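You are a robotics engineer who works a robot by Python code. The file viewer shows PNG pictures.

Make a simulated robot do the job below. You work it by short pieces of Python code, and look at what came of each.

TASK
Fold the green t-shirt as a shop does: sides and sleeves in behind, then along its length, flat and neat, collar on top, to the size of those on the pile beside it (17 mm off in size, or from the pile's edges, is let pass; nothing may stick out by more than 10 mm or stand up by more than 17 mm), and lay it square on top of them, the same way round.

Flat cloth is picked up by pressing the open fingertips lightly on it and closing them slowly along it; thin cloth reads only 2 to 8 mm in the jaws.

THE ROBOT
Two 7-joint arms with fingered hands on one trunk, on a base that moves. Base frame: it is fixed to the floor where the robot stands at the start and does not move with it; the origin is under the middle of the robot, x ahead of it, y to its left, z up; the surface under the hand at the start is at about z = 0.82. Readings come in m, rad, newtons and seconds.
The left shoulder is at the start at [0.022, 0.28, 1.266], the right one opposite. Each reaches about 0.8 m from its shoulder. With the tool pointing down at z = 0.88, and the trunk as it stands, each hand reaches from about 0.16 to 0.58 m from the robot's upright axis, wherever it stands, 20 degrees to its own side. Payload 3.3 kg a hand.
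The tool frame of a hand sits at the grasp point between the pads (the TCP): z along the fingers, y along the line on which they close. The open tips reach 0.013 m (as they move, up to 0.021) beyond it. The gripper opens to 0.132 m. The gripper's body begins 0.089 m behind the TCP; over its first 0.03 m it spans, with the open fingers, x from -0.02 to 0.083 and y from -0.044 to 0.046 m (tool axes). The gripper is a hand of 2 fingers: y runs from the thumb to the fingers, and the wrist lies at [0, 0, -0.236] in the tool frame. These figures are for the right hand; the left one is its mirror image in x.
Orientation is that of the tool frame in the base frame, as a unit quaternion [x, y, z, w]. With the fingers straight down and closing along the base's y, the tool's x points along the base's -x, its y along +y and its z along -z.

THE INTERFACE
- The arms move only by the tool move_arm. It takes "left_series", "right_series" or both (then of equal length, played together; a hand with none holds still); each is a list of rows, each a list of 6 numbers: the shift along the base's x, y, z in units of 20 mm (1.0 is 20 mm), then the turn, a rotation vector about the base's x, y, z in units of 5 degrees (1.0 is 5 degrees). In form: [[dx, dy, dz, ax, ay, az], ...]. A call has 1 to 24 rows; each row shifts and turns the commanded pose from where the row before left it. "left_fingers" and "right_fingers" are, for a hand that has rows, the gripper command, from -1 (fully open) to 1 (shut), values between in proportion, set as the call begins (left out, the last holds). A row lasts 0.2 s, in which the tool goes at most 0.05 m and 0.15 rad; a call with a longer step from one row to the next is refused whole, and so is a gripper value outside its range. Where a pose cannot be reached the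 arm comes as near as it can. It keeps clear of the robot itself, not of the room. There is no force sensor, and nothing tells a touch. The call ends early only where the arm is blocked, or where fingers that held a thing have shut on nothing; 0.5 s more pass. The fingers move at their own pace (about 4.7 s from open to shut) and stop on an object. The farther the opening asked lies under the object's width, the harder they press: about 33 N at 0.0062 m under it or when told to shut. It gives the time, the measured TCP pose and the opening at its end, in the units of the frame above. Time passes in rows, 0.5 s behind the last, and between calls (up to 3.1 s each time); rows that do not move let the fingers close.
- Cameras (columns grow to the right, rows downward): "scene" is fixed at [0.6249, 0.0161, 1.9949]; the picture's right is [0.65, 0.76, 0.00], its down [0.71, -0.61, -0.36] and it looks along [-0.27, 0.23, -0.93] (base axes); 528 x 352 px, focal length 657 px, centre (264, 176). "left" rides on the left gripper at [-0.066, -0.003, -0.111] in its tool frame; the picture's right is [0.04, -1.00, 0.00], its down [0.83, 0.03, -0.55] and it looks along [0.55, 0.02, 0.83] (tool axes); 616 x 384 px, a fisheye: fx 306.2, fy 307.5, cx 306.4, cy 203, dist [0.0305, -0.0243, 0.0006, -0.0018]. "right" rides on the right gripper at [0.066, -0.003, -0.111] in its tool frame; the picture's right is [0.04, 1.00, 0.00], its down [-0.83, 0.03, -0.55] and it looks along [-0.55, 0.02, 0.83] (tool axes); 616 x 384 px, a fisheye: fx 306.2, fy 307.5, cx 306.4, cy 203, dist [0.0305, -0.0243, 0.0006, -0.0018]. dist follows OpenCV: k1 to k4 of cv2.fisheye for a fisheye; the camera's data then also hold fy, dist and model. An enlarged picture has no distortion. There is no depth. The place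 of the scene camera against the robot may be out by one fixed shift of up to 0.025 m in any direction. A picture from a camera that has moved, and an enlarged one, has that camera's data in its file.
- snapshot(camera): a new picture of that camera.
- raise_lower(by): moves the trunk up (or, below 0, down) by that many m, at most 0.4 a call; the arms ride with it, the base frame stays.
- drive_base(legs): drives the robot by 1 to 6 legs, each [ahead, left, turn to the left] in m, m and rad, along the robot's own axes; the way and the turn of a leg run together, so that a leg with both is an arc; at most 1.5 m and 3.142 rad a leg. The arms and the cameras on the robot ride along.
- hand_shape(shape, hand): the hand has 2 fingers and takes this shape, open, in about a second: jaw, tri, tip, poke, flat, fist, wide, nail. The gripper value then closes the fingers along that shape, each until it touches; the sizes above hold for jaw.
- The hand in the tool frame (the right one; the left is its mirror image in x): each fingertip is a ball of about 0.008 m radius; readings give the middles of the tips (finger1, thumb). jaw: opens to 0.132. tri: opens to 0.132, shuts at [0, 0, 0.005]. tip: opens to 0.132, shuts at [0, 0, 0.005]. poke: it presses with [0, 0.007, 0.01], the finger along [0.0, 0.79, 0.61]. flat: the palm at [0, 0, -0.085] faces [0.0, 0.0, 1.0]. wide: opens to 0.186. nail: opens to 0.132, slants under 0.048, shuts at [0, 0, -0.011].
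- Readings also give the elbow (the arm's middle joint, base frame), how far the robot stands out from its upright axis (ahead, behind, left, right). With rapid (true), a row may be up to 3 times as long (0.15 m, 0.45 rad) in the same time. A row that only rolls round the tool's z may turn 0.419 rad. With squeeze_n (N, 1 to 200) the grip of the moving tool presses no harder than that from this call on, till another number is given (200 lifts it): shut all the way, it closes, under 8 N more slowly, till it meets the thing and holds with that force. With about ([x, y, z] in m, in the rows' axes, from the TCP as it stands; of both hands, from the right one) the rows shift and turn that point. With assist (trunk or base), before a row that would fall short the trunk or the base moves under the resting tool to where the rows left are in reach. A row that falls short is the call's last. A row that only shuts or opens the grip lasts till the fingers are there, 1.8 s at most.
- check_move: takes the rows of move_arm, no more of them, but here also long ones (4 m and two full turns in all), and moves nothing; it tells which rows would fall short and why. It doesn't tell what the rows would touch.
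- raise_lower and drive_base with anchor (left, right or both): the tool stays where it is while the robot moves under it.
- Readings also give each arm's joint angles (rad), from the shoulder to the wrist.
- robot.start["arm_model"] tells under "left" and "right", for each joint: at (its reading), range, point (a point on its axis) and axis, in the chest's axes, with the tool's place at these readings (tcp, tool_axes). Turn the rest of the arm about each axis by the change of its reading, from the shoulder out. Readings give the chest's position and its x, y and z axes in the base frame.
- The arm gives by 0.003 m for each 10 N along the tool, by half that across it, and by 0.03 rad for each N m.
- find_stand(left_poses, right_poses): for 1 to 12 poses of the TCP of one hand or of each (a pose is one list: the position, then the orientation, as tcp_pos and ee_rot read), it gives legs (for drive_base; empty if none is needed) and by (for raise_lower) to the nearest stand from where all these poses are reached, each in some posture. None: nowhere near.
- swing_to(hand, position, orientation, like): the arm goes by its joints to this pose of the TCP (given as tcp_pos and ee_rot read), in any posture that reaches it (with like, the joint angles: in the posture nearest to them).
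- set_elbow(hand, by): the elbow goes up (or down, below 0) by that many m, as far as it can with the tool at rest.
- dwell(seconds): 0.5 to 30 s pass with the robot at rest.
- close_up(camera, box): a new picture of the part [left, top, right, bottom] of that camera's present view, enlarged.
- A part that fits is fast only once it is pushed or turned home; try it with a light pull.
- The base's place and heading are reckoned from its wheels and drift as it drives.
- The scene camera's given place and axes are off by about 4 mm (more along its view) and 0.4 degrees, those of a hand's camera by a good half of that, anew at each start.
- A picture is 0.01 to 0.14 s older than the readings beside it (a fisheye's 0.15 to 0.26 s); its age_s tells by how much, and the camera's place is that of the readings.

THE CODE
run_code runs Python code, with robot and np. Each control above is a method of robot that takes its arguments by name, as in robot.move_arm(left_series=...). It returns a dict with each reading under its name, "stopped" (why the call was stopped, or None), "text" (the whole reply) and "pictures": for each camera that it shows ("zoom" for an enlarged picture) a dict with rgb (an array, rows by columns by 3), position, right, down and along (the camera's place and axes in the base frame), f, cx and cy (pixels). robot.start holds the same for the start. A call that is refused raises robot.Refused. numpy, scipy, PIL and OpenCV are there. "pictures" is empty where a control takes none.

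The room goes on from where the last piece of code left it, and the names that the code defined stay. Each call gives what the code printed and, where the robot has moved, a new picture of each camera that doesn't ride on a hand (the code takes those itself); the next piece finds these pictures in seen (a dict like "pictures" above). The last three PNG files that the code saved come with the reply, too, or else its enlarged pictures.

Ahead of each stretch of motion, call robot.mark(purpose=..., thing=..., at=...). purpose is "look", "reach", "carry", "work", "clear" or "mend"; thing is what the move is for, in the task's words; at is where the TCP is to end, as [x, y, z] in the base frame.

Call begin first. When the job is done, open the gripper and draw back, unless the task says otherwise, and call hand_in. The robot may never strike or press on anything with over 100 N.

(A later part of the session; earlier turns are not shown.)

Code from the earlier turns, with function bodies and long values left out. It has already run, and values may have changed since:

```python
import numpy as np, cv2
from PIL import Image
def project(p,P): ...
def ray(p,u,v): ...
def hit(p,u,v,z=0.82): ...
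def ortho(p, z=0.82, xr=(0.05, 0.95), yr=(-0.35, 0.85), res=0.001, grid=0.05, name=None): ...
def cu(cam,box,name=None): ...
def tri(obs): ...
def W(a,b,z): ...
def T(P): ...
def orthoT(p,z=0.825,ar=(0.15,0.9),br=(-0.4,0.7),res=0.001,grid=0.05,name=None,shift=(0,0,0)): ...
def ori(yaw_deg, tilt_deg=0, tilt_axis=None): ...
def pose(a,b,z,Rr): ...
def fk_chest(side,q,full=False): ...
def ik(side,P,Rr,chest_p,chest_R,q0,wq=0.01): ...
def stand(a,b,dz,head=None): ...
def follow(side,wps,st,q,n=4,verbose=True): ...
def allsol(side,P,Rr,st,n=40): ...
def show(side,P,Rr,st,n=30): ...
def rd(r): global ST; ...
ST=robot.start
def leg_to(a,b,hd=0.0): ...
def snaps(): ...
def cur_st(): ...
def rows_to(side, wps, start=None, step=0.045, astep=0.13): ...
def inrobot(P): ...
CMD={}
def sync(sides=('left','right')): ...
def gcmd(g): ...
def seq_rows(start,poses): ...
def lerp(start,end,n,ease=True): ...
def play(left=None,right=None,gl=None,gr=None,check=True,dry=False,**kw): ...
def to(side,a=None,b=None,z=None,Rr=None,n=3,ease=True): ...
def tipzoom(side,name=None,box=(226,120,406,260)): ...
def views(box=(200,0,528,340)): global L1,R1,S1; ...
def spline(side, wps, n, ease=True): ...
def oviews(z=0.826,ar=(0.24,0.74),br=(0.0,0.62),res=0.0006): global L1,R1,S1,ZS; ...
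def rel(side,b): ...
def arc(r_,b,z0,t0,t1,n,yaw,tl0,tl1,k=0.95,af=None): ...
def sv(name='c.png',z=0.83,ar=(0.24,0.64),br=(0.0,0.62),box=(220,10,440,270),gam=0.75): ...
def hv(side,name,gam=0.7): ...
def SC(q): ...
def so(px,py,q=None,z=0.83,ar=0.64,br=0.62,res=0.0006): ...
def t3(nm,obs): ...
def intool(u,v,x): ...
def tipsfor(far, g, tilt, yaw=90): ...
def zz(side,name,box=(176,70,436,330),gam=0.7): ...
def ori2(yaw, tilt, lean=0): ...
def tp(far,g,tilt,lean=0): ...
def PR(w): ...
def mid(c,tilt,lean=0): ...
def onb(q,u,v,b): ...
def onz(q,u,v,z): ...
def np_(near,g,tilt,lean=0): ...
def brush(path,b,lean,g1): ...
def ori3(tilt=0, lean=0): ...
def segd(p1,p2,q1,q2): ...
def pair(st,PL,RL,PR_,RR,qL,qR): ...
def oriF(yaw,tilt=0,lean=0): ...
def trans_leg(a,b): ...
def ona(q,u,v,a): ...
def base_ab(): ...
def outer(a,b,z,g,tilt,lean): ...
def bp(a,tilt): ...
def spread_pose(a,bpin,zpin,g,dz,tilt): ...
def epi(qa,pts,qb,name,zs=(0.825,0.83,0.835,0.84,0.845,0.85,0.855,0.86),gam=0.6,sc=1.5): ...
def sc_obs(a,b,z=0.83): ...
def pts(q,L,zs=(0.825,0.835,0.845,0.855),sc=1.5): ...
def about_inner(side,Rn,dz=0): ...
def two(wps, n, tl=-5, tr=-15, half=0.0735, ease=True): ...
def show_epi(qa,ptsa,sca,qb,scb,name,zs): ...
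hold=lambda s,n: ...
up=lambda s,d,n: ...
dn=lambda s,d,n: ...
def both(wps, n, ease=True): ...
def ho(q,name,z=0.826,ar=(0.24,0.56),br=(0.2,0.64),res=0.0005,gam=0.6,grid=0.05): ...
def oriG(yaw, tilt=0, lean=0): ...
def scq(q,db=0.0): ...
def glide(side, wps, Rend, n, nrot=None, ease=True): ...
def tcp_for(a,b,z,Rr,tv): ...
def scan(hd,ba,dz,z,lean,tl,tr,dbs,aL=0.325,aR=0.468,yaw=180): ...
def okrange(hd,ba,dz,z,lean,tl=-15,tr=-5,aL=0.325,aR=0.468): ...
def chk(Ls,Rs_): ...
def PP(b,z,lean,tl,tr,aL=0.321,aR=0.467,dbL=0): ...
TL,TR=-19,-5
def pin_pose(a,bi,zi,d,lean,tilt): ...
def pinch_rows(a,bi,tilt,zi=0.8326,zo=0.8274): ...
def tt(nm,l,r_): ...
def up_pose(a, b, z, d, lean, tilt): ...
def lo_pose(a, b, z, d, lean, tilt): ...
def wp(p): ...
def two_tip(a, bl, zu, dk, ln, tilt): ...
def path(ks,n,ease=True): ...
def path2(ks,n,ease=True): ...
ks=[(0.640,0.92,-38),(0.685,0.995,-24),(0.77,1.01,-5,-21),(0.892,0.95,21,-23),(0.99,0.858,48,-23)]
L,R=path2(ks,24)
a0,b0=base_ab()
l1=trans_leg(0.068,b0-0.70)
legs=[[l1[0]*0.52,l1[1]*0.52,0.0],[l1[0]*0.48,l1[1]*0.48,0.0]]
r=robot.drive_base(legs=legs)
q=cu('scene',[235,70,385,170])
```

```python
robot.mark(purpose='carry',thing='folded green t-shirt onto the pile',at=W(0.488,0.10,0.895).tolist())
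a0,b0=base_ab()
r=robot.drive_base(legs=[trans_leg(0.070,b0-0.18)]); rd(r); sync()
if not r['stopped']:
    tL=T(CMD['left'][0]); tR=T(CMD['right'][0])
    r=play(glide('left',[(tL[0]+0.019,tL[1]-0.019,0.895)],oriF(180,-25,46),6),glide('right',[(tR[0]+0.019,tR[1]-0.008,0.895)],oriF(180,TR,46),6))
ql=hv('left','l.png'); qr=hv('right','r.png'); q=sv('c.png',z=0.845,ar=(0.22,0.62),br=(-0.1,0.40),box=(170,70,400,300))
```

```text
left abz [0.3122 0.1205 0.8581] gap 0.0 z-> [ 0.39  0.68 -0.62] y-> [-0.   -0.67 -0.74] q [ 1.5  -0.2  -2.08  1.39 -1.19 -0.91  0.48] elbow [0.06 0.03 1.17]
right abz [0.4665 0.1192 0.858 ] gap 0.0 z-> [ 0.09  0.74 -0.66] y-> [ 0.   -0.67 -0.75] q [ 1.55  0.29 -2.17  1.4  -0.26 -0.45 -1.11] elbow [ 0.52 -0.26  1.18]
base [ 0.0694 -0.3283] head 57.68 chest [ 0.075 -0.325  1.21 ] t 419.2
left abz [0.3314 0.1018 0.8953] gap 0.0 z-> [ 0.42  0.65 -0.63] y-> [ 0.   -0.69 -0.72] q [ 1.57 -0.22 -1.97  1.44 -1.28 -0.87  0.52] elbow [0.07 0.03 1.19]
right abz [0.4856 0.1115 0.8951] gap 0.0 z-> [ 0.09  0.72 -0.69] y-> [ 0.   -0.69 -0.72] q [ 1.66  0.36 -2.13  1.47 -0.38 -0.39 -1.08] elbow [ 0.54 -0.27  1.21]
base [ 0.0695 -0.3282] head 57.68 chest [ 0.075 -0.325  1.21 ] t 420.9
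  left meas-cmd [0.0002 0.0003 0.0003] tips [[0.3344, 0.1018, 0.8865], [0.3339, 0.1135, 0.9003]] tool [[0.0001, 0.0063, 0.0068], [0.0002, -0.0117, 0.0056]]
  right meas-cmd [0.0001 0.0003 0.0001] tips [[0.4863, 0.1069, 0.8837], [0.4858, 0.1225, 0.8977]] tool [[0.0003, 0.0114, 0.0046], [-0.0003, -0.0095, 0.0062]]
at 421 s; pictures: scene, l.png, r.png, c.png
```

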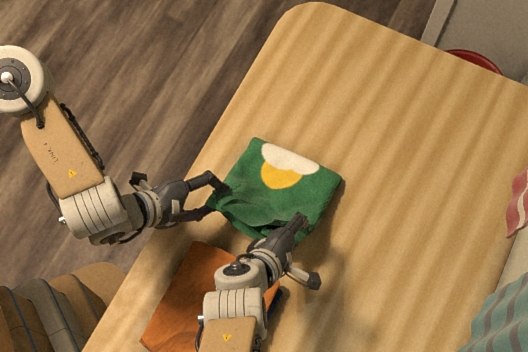

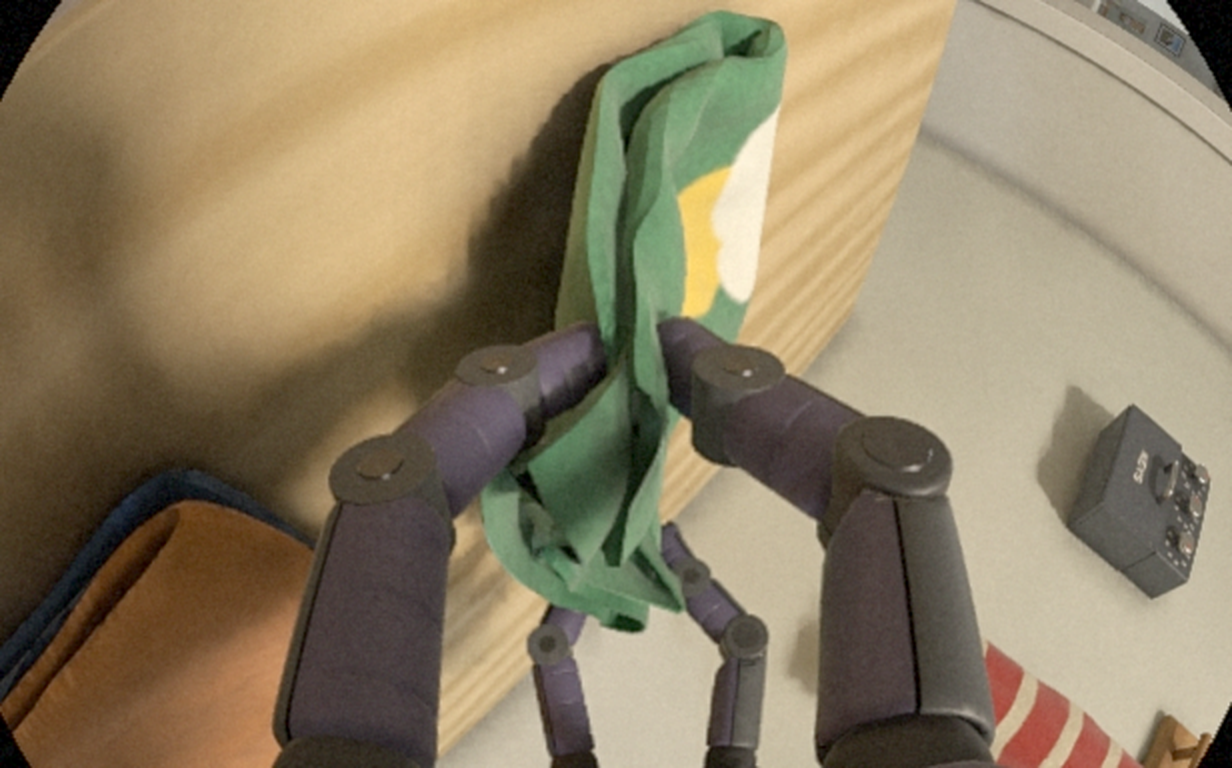

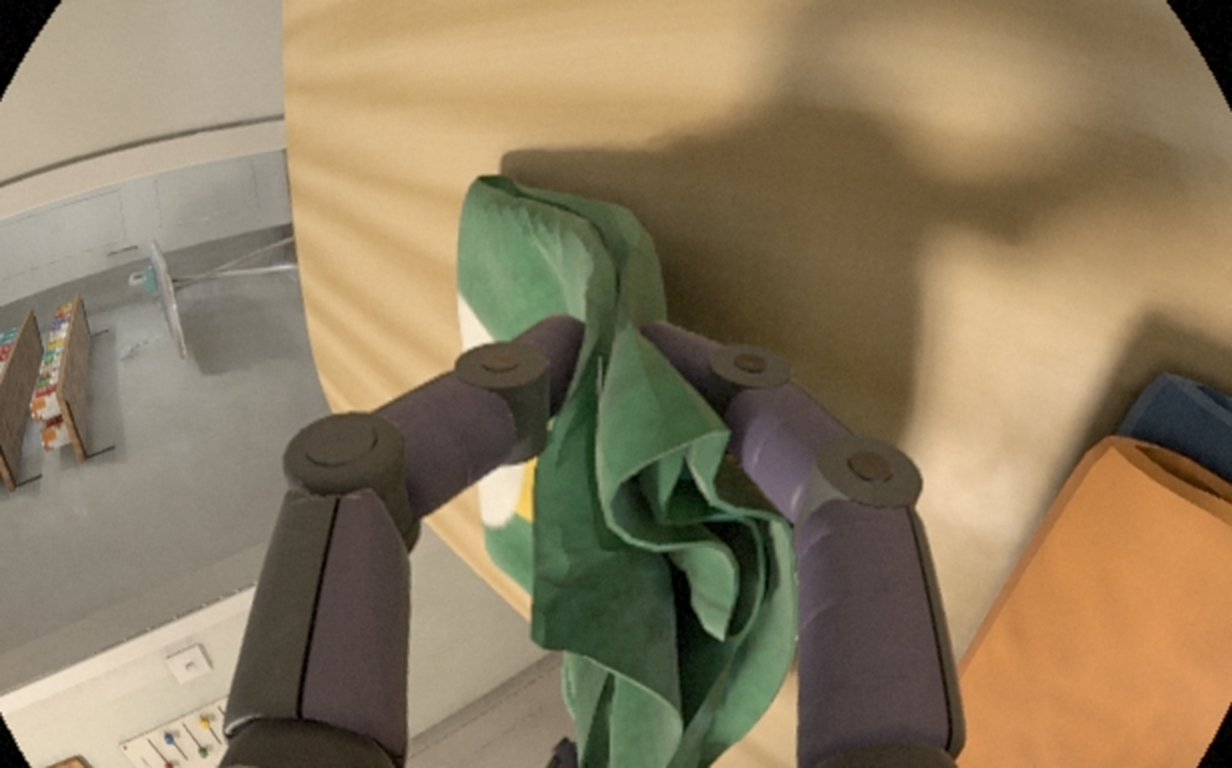

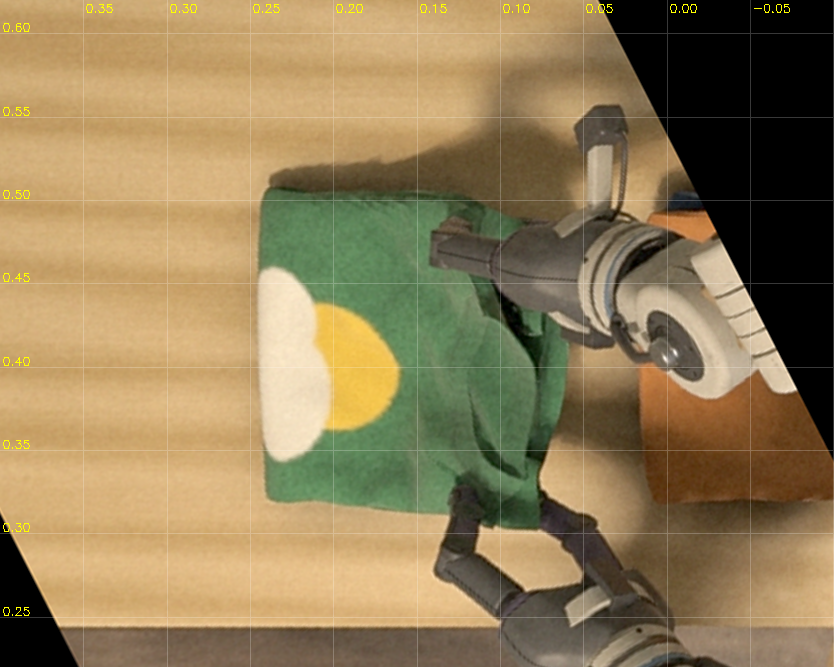

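```python
print([ona(ql,483/2,510/2,a_).round(3).tolist() for a_ in (0.37,0.39,0.41)]); print([ona(qr,795/2,580/2,a_).round(3).tolist() for a_ in (0.41,0.43,0.45)])
print('pile far corner',[onz(qr,1110/2,440/2,z).round(4).tolist() for z in (0.845,0.85)],'near corner',[onz(ql,175/2,503/2,z).round(4).tolist() for z in (0.845,0.85)])
print('pile fold edge',[onz(qr,u/2,v/2,0.848).round(4).tolist() for (u,v) in ((1040,535),(965,655))],onz(ql,305/2,545/2,0.848).round(4))
t3('fold far corner',[(ql,742/2,335/2),(qr,478/2,182/2)])
```

```text
[[0.37, 0.067, 0.88], [0.39, 0.07, 0.87], [0.41, 0.072, 0.861]]
[[0.41, 0.082, 0.84], [0.43, 0.074, 0.861], [0.45, 0.066, 0.882]]
pile far corner [[0.4927, 0.017, 0.845], [0.4945, 0.0175, 0.85]] near corner [[0.329, 0.0115, 0.845], [0.3239, 0.0135, 0.85]]
pile fold edge [[0.4668, 0.0229, 0.848], [0.4252, 0.025, 0.848]] [0.374  0.0238 0.848 ]
fold far corner [0.5052 0.2524 0.8442] [0.0051 0.0051]
at 421 s; pictures: none, as the robot has not moved
```

```python
robot.mark(purpose='carry',thing='folded green t-shirt onto the pile',at=W(0.486,-0.085,0.879).tolist())
a0,b0=base_ab()
r=robot.drive_base(legs=[trans_leg(0.070,b0-0.185)]); rd(r); sync()
if not r['stopped']:
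    tL=T(CMD['left'][0]); tR=T(CMD['right'][0])
    r=play(glide('left',[(tL[0],tL[1]-0.004,0.879)],oriF(180,-26,47),4),glide('right',[(tR[0],tR[1]-0.004,0.881)],oriF(180,TR,47),4))
ql=hv('left','l.png'); qr=hv('right','r.png'); q=sv('c.png',z=0.862,ar=(0.22,0.62),br=(-0.25,0.20),box=(110,130,340,352))
```

```text
left abz [ 0.3304 -0.0779  0.8937] gap 0.0 z-> [ 0.42  0.65 -0.63] y-> [ 0.   -0.7  -0.72] q [ 1.57 -0.21 -1.98  1.43 -1.26 -0.86  0.5 ] elbow [ 0.07 -0.16  1.19]
right abz [ 0.4847 -0.0686  0.8935] gap 0.0 z-> [ 0.09  0.72 -0.69] y-> [ 0.   -0.69 -0.72] q [ 1.65  0.35 -2.13  1.46 -0.39 -0.38 -1.08] elbow [ 0.53 -0.45  1.21]
base [ 0.069  -0.5158] head 57.34 chest [ 0.075 -0.506  1.21 ] t 422.6
left abz [ 0.3301 -0.0841  0.8806] gap 0.0 z-> [ 0.44  0.66 -0.62] y-> [ 0.   -0.68 -0.73] q [ 1.53 -0.22 -2.01  1.42 -1.24 -0.91  0.51] elbow [ 0.07 -0.16  1.18]
right abz [ 0.4851 -0.0746  0.8832] gap 0.0 z-> [ 0.08  0.73 -0.68] y-> [ 0.   -0.68 -0.73] q [ 1.62  0.37 -2.15  1.48 -0.32 -0.42 -1.11] elbow [ 0.54 -0.45  1.2 ]
base [ 0.0696 -0.5153] head 57.86 chest [ 0.074 -0.507  1.21 ] t 424.8
  left meas-cmd [-0.0003 -0.0023  0.0016] tips [[0.3335, -0.0838, 0.8712], [0.3336, -0.0719, 0.8866]] tool [[0.0002, 0.0066, 0.0075], [0.0011, -0.0128, 0.0059]]
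  right meas-cmd [ 0.0003 -0.0021  0.0022] tips [[0.4857, -0.0778, 0.8725], [0.4853, -0.0636, 0.886]] tool [[0.0002, 0.01, 0.005], [-0.0003, -0.0095, 0.0062]]
at 425 s; pictures: scene, l.png, r.png, c.png
```

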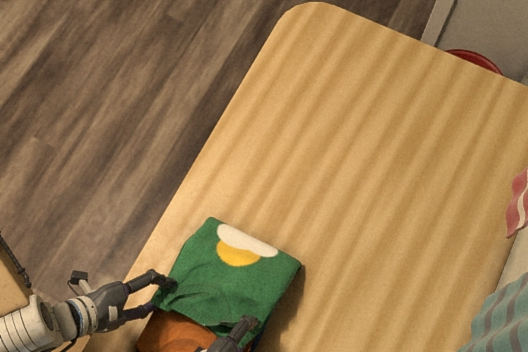

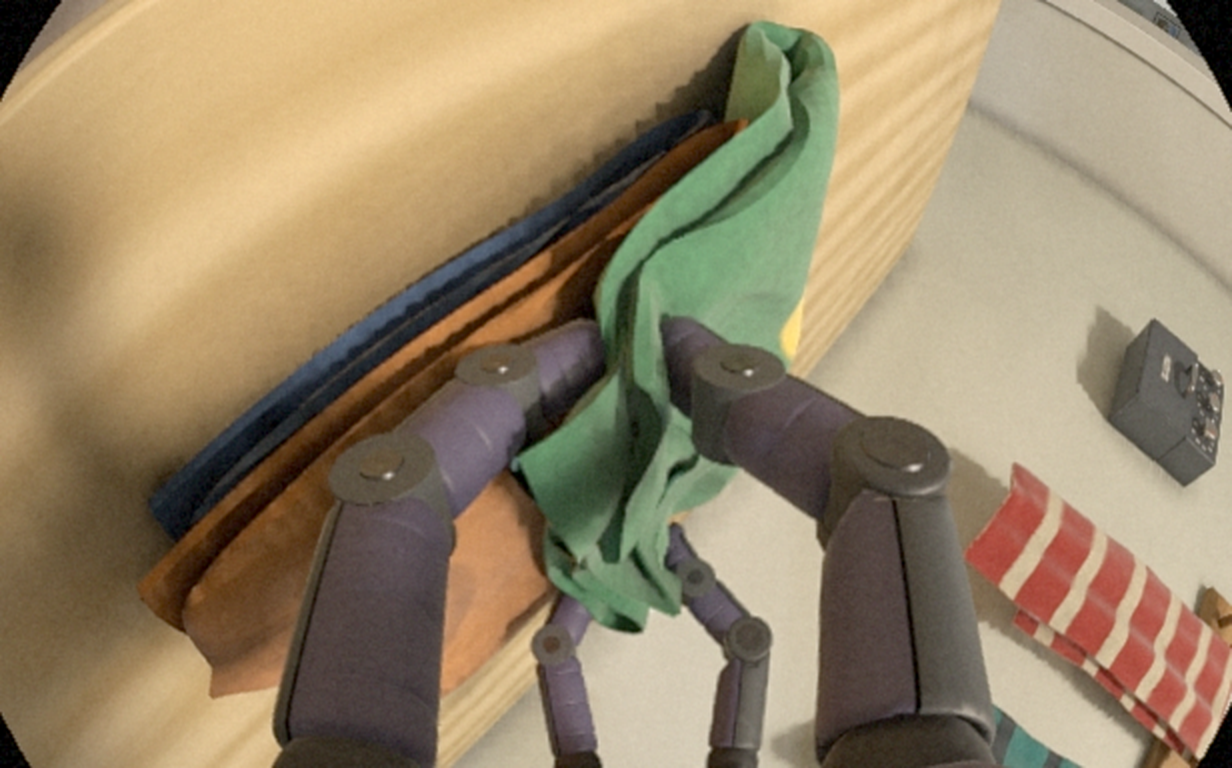

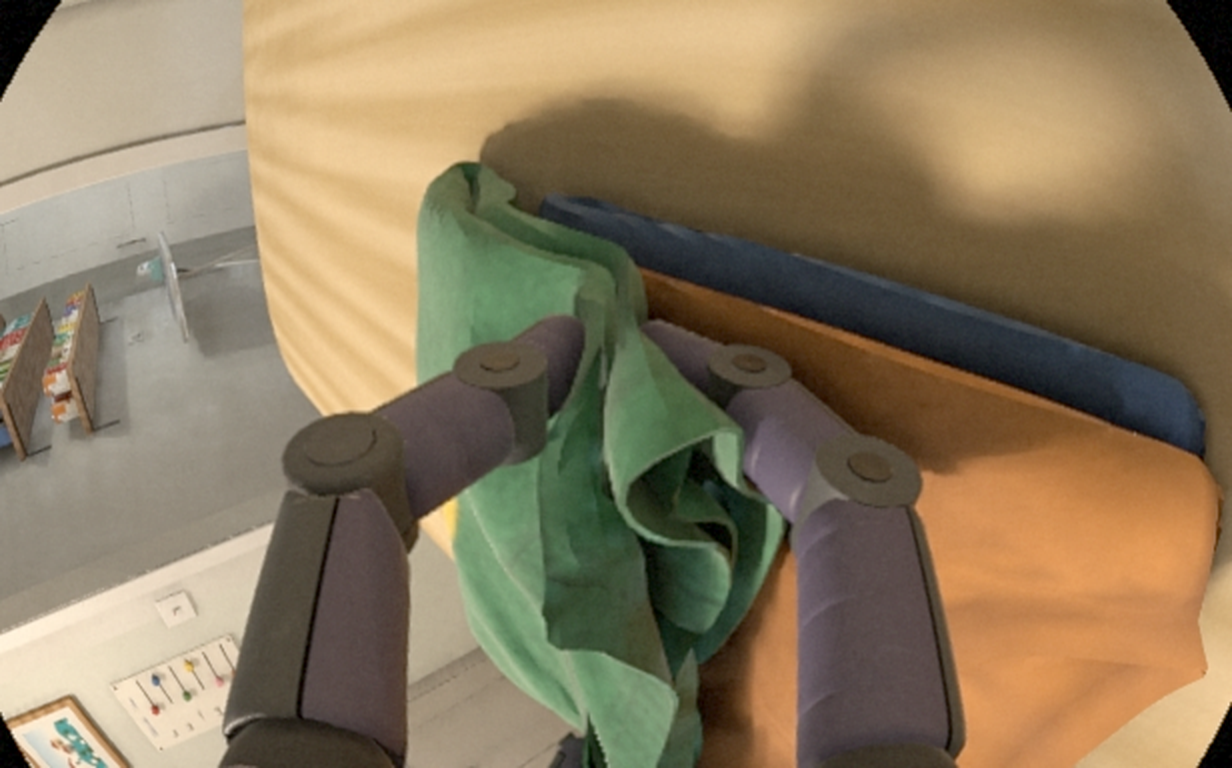

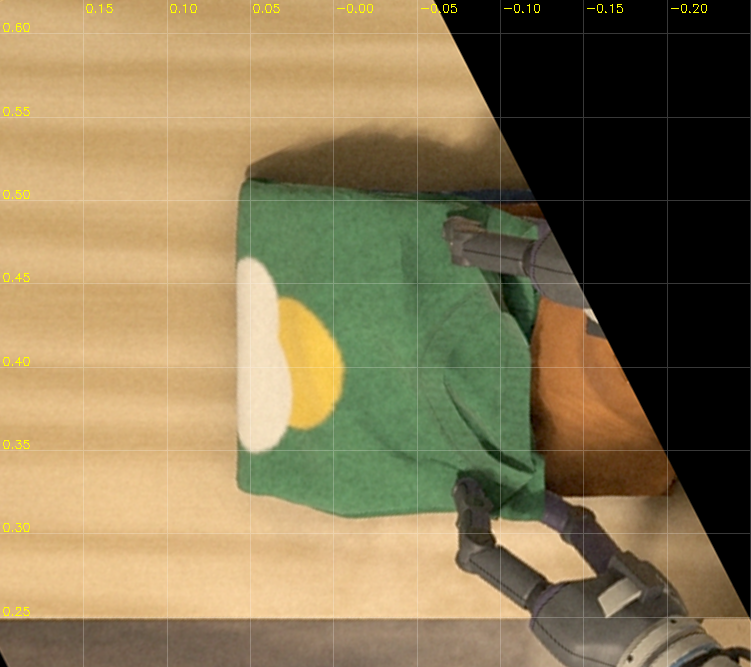

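```python
q=cu('scene',[135,262,270,352]); Image.fromarray((255*(q['rgb']/255.)**0.6).astype(np.uint8)).resize((1320,880),Image.LANCZOS).save('c.png')
zl=zz('left','l.png',box=(230,190,370,330),gam=0.55); zr=zz('right','r.png',box=(260,210,434,384),gam=0.55)
```

```text
at 425 s; pictures: c.png, l.png, r.png
```

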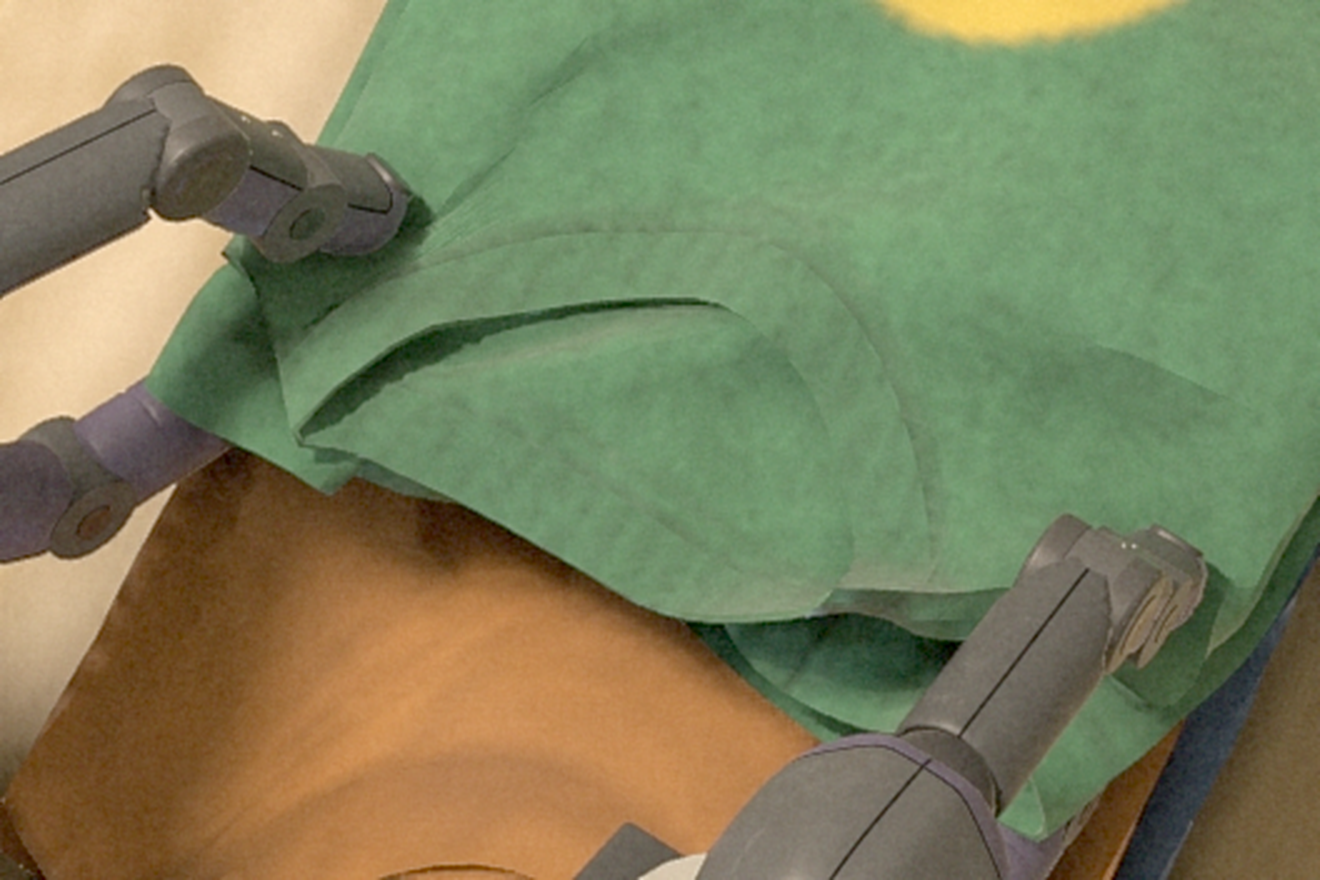

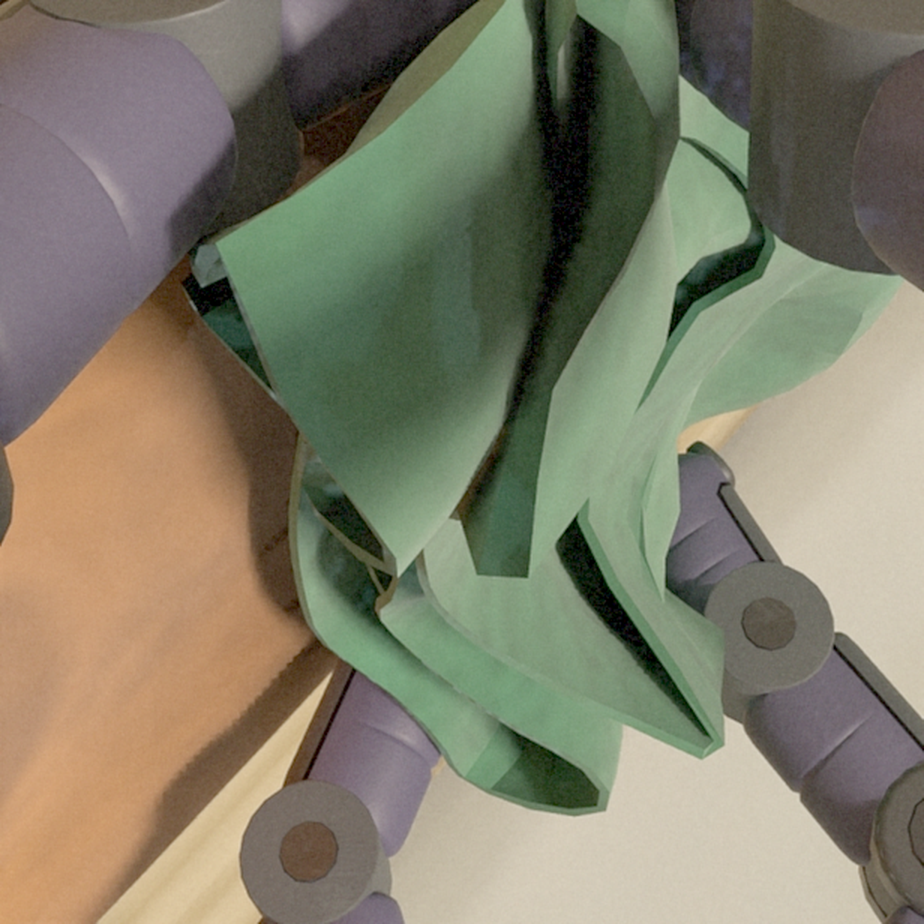

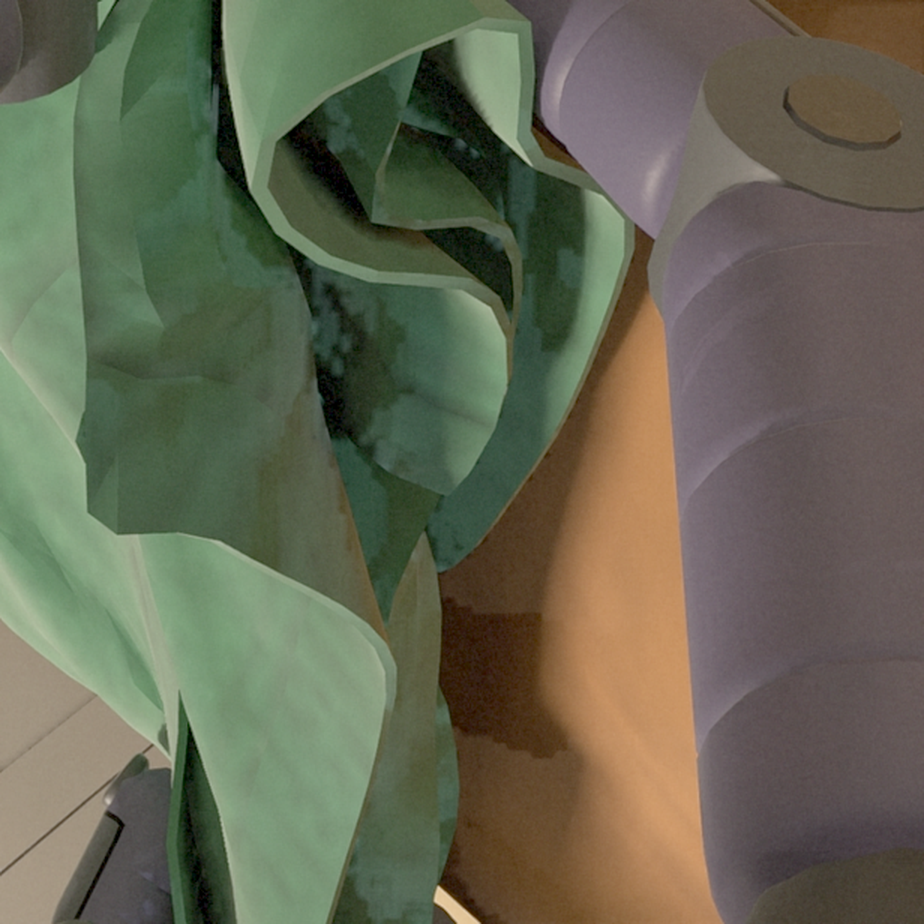

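```python
sync()
print({k:(np.round(T(ST[k]['tcp_pos']),4) if isinstance(ST.get(k),dict) and 'tcp_pos' in ST[k] else None) for k in ST} if isinstance(ST,dict) else ST)
sv('c.png',z=0.862,ar=(0.22,0.62),br=(-0.25,0.20),box=(110,130,340,352))
hv('left','l.png'); hv('right','r.png')
```

```text
{'stopped': None, 'text': None, 'clock': None, 'left_tcp_pos': None, 'left_ee_rot': None, 'left_finger_gap': None, 'left_shape': None, 'left_fingertips': None, 'left_joint angles': None, 'left_elbow': None, 'right_tcp_pos': None, 'right_ee_rot': None, 'right_finger_gap': None, 'right_shape': None, 'right_fingertips': None, 'right_joint angles': None, 'right_elbow': None, "left joints allow a turn about the tool's z of": None, "right joints allow a turn about the tool's z of": None, 'trunk travel left (down, up)': None, 'robot x, y, heading': None, 'stands out': None, 'chest position': None, 'chest axes': None, 'pictures': None}
at 425 s; pictures: c.png, l.png, r.png
```

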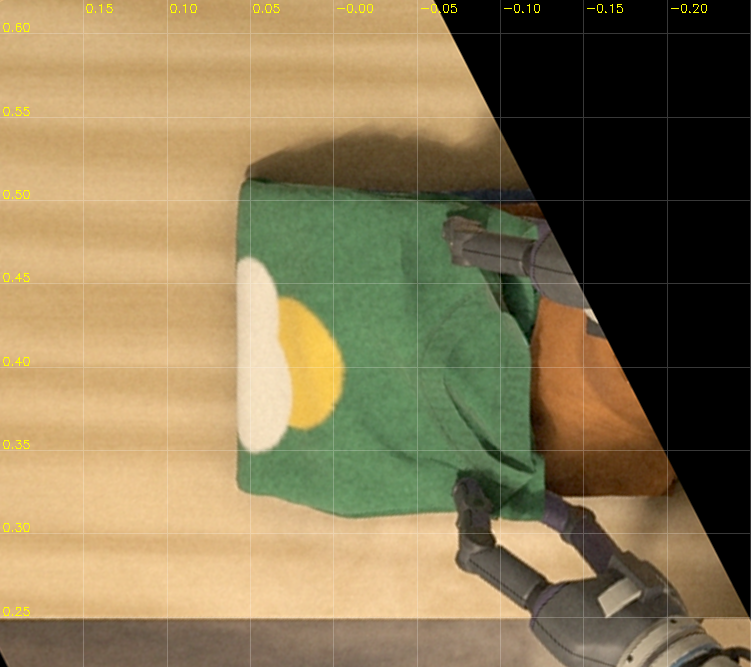

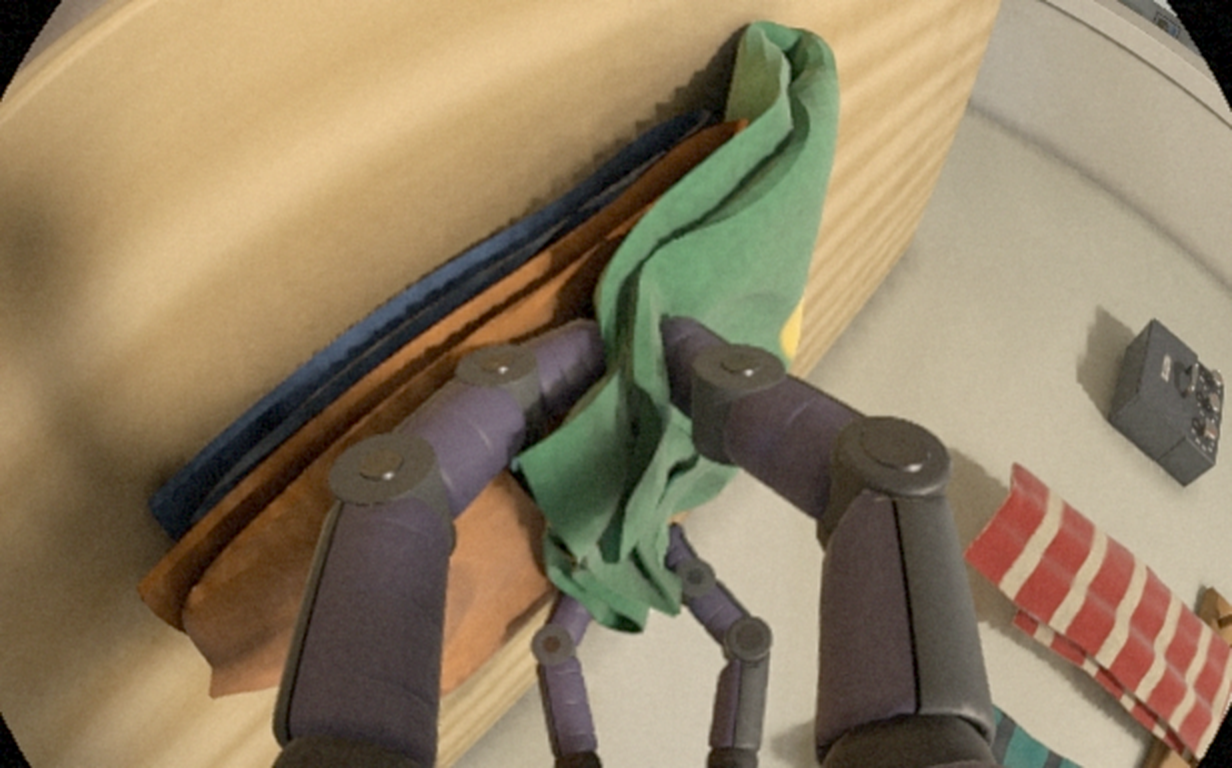

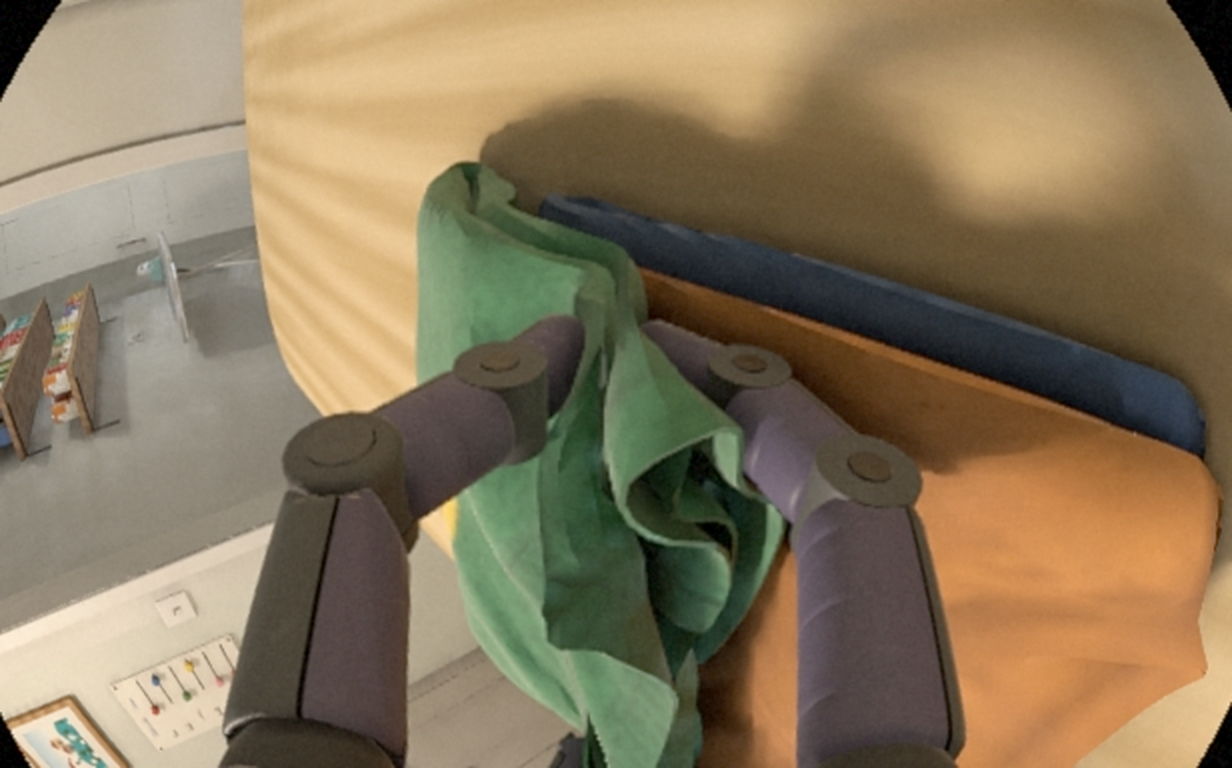

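```python
zl=zz('left','l.png',box=(200,130,400,330),gam=0.6)
zr=zz('right','r.png',box=(230,160,450,380),gam=0.6)
print(ST['text'])
```

```text
clock: 424.8
left_tcp_pos: [0.3373, 0.0474, 0.8806]
left_ee_rot: [0.894, 0.086, 0.126, -0.42]
left_finger_gap: 0.0
left_shape: jaw
left_fingertips: [[0.0002, 0.0066, 0.0075], [0.0011, -0.0128, 0.0059]]
left_joint angles: [1.529, -0.225, -2.009, 1.422, -1.236, -0.909, 0.506]
left_elbow: [0.125, -0.121, 1.181]
right_tcp_pos: [0.4771, 0.115, 0.8832]
right_ee_rot: [0.901, 0.161, -0.039, -0.4]
right_finger_gap: 0.0
right_shape: jaw
right_fingertips: [[0.0002, 0.01, 0.005], [-0.0003, -0.0095, 0.0062]]
right_joint angles: [1.621, 0.372, -2.147, 1.477, -0.325, -0.417, -1.108]
right_elbow: [0.67, -0.215, 1.203]
left joints allow a turn about the tool's z of: [0.524, -5.585]
right joints allow a turn about the tool's z of: [6.283, -2.094]
trunk travel left (down, up): [-0.492, 0.269]
robot x, y, heading: [0.2599, -0.4504, 1.399]
stands out: [0.62, 0.3, 0.34, 0.44]
chest position: [0.2614, -0.4413, 1.2101]
chest axes: [[0.1761, 0.984, -0.0258], [-0.9844, 0.1762, 0.001], [0.0055, 0.0252, 0.9997]]
at 425 s; pictures: l.png, r.png
```

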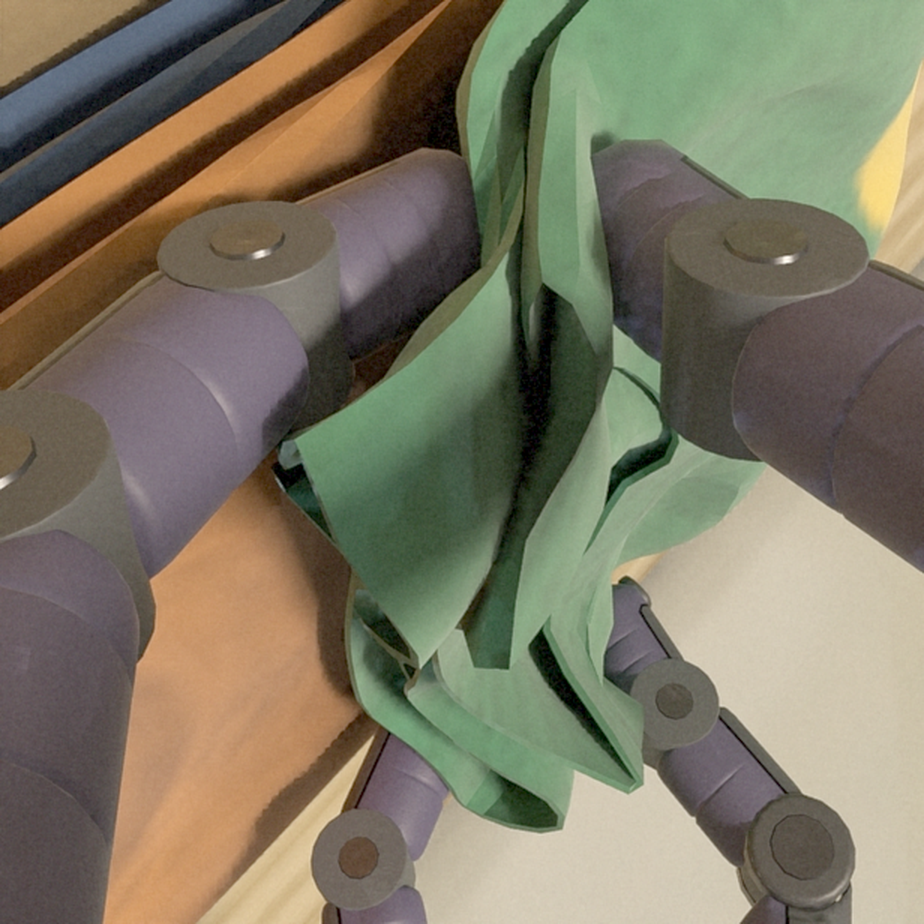

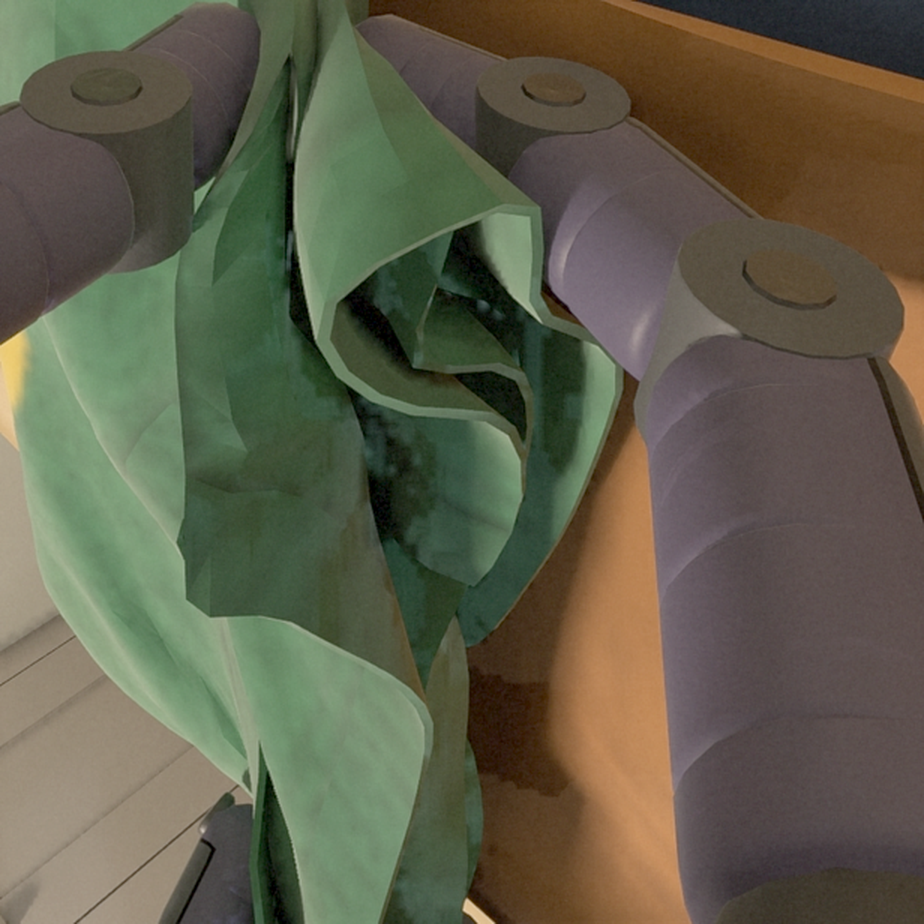

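```python
tl=T(CMD['left'][0]); tr=T(CMD['right'][0])
for db in (-0.025,-0.02,-0.015,-0.01):
    L=to('left',b=tl[1]+db,z=tl[2]+0.035,n=7); R_=to('right',b=tr[1]+db,z=tr[2]+0.035,n=7)
    c=chk(L,R_); print(db,c)
    if c=='OK': break
if c=='OK':
    robot.mark(purpose='carry',thing='green t-shirt',at=[float(x) for x in R_[-1][0]])
    play(L,R_)
    sv('c.png',z=0.862,ar=(0.22,0.62),br=(-0.25,0.20),box=(110,130,340,352))
    hv('left','l.png'); hv('right','r.png')
```

```text
-0.025 OK
left abz [ 0.3304 -0.1098  0.9156] gap 0.0 z-> [ 0.44  0.66 -0.61] y-> [ 0.   -0.68 -0.74] q [ 1.62 -0.3  -1.97  1.5  -1.43 -0.84  0.72] elbow [ 0.08 -0.18  1.21]
right abz [ 0.4847 -0.0997  0.9171] gap 0.0 z-> [ 0.08  0.73 -0.68] y-> [ 0.   -0.68 -0.73] q [ 1.72  0.47 -2.12  1.66 -0.41 -0.47 -1.06] elbow [ 0.56 -0.47  1.23]
base [ 0.0695 -0.5153] head 57.86 chest [ 0.075 -0.508  1.21 ] t 426.9
  left meas-cmd [ 0.0003 -0.0006 -0.    ] tips [[0.3329, -0.11, 0.9065], [0.3334, -0.0973, 0.921]] tool [[-0.0003, 0.0069, 0.0065], [0.0003, -0.0124, 0.0063]]
  right meas-cmd [-0.0003 -0.     -0.0011] tips [[0.4854, -0.1028, 0.9064], [0.4849, -0.0887, 0.9199]] tool [[0.0002, 0.01, 0.005], [-0.0003, -0.0095, 0.0062]]
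at 427 s; pictures: scene, c.png, l.png, r.png
```

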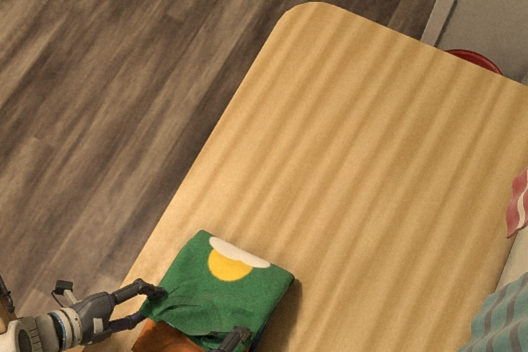

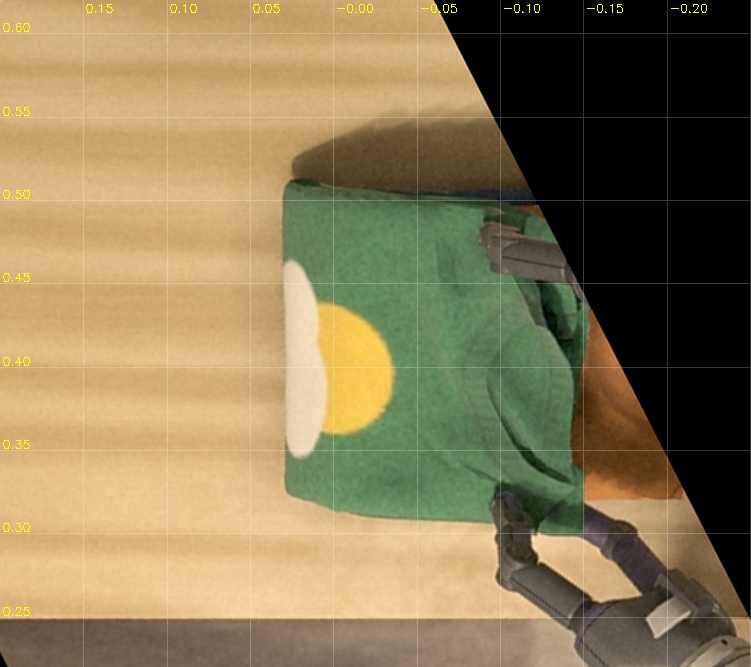

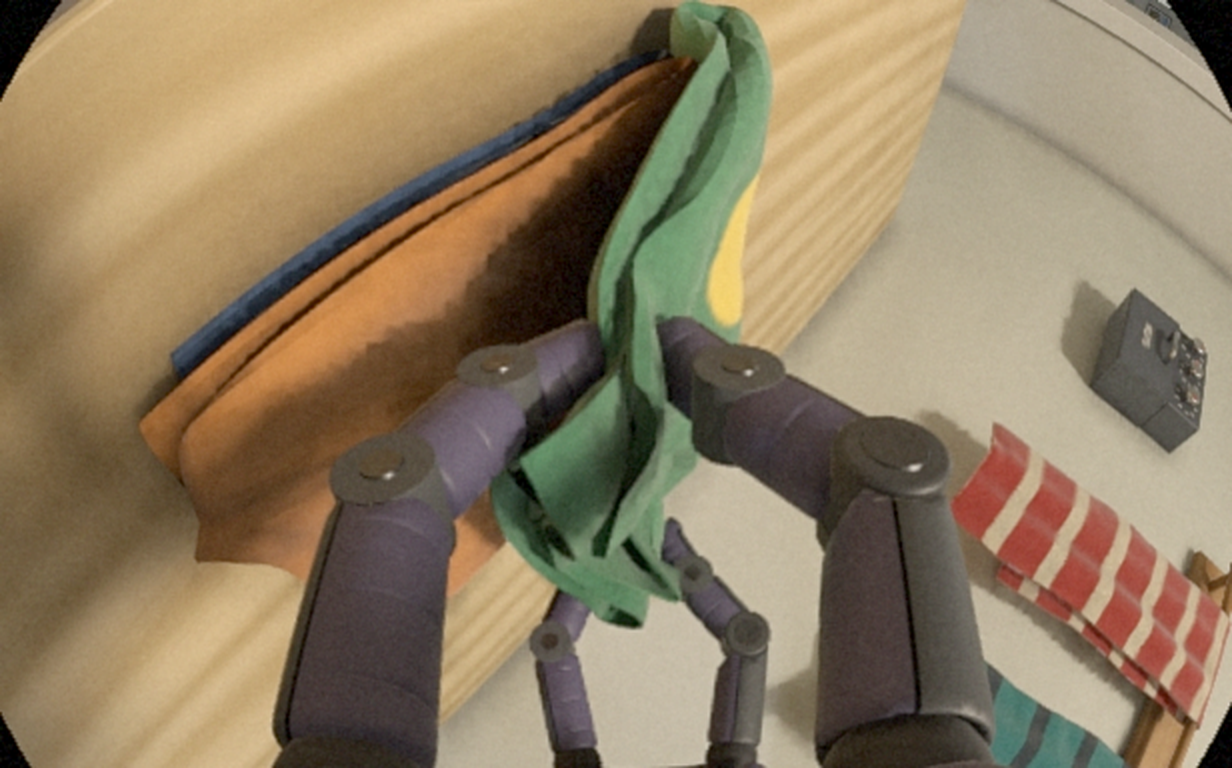

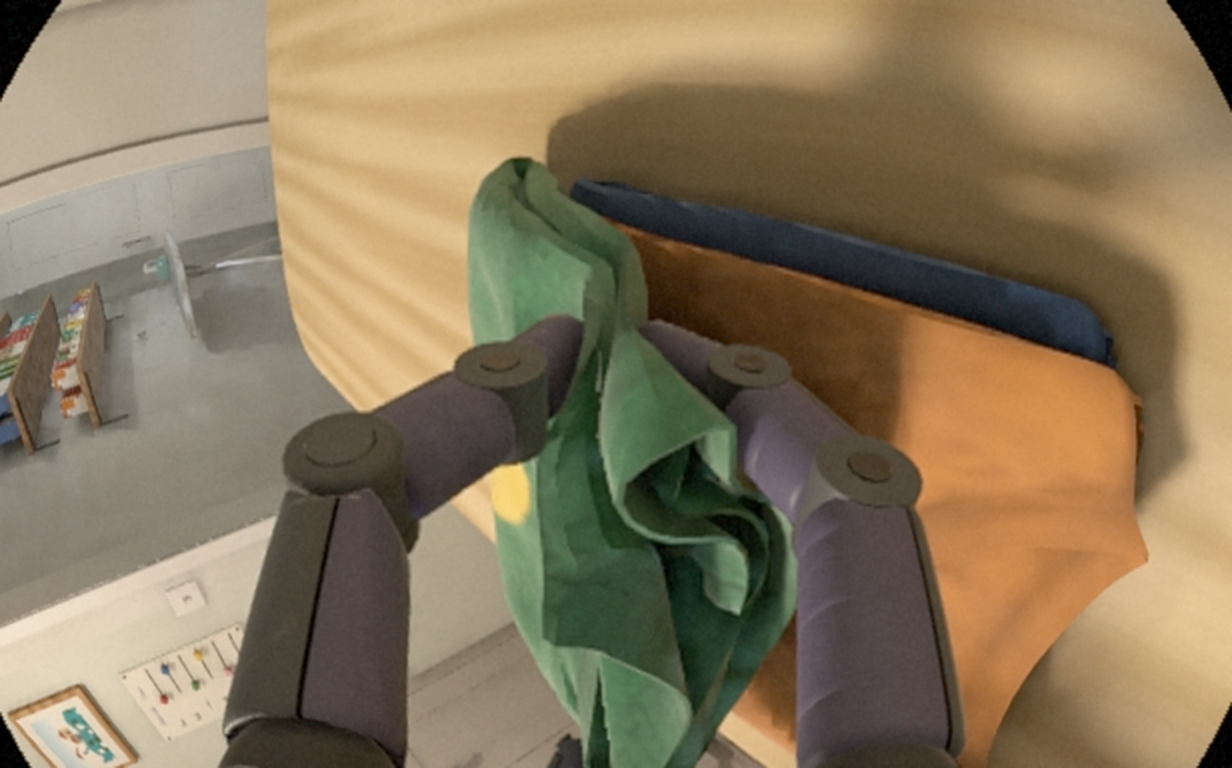

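```python
zl=zz('left','l.png',box=(270,0,430,160),gam=0.6)
zr=zz('right','r.png',box=(210,50,370,210),gam=0.6)
zr2=zz('right','r2.png',box=(230,164,450,384),gam=0.6)
```

```text
at 427 s; pictures: l.png, r.png, r2.png
```

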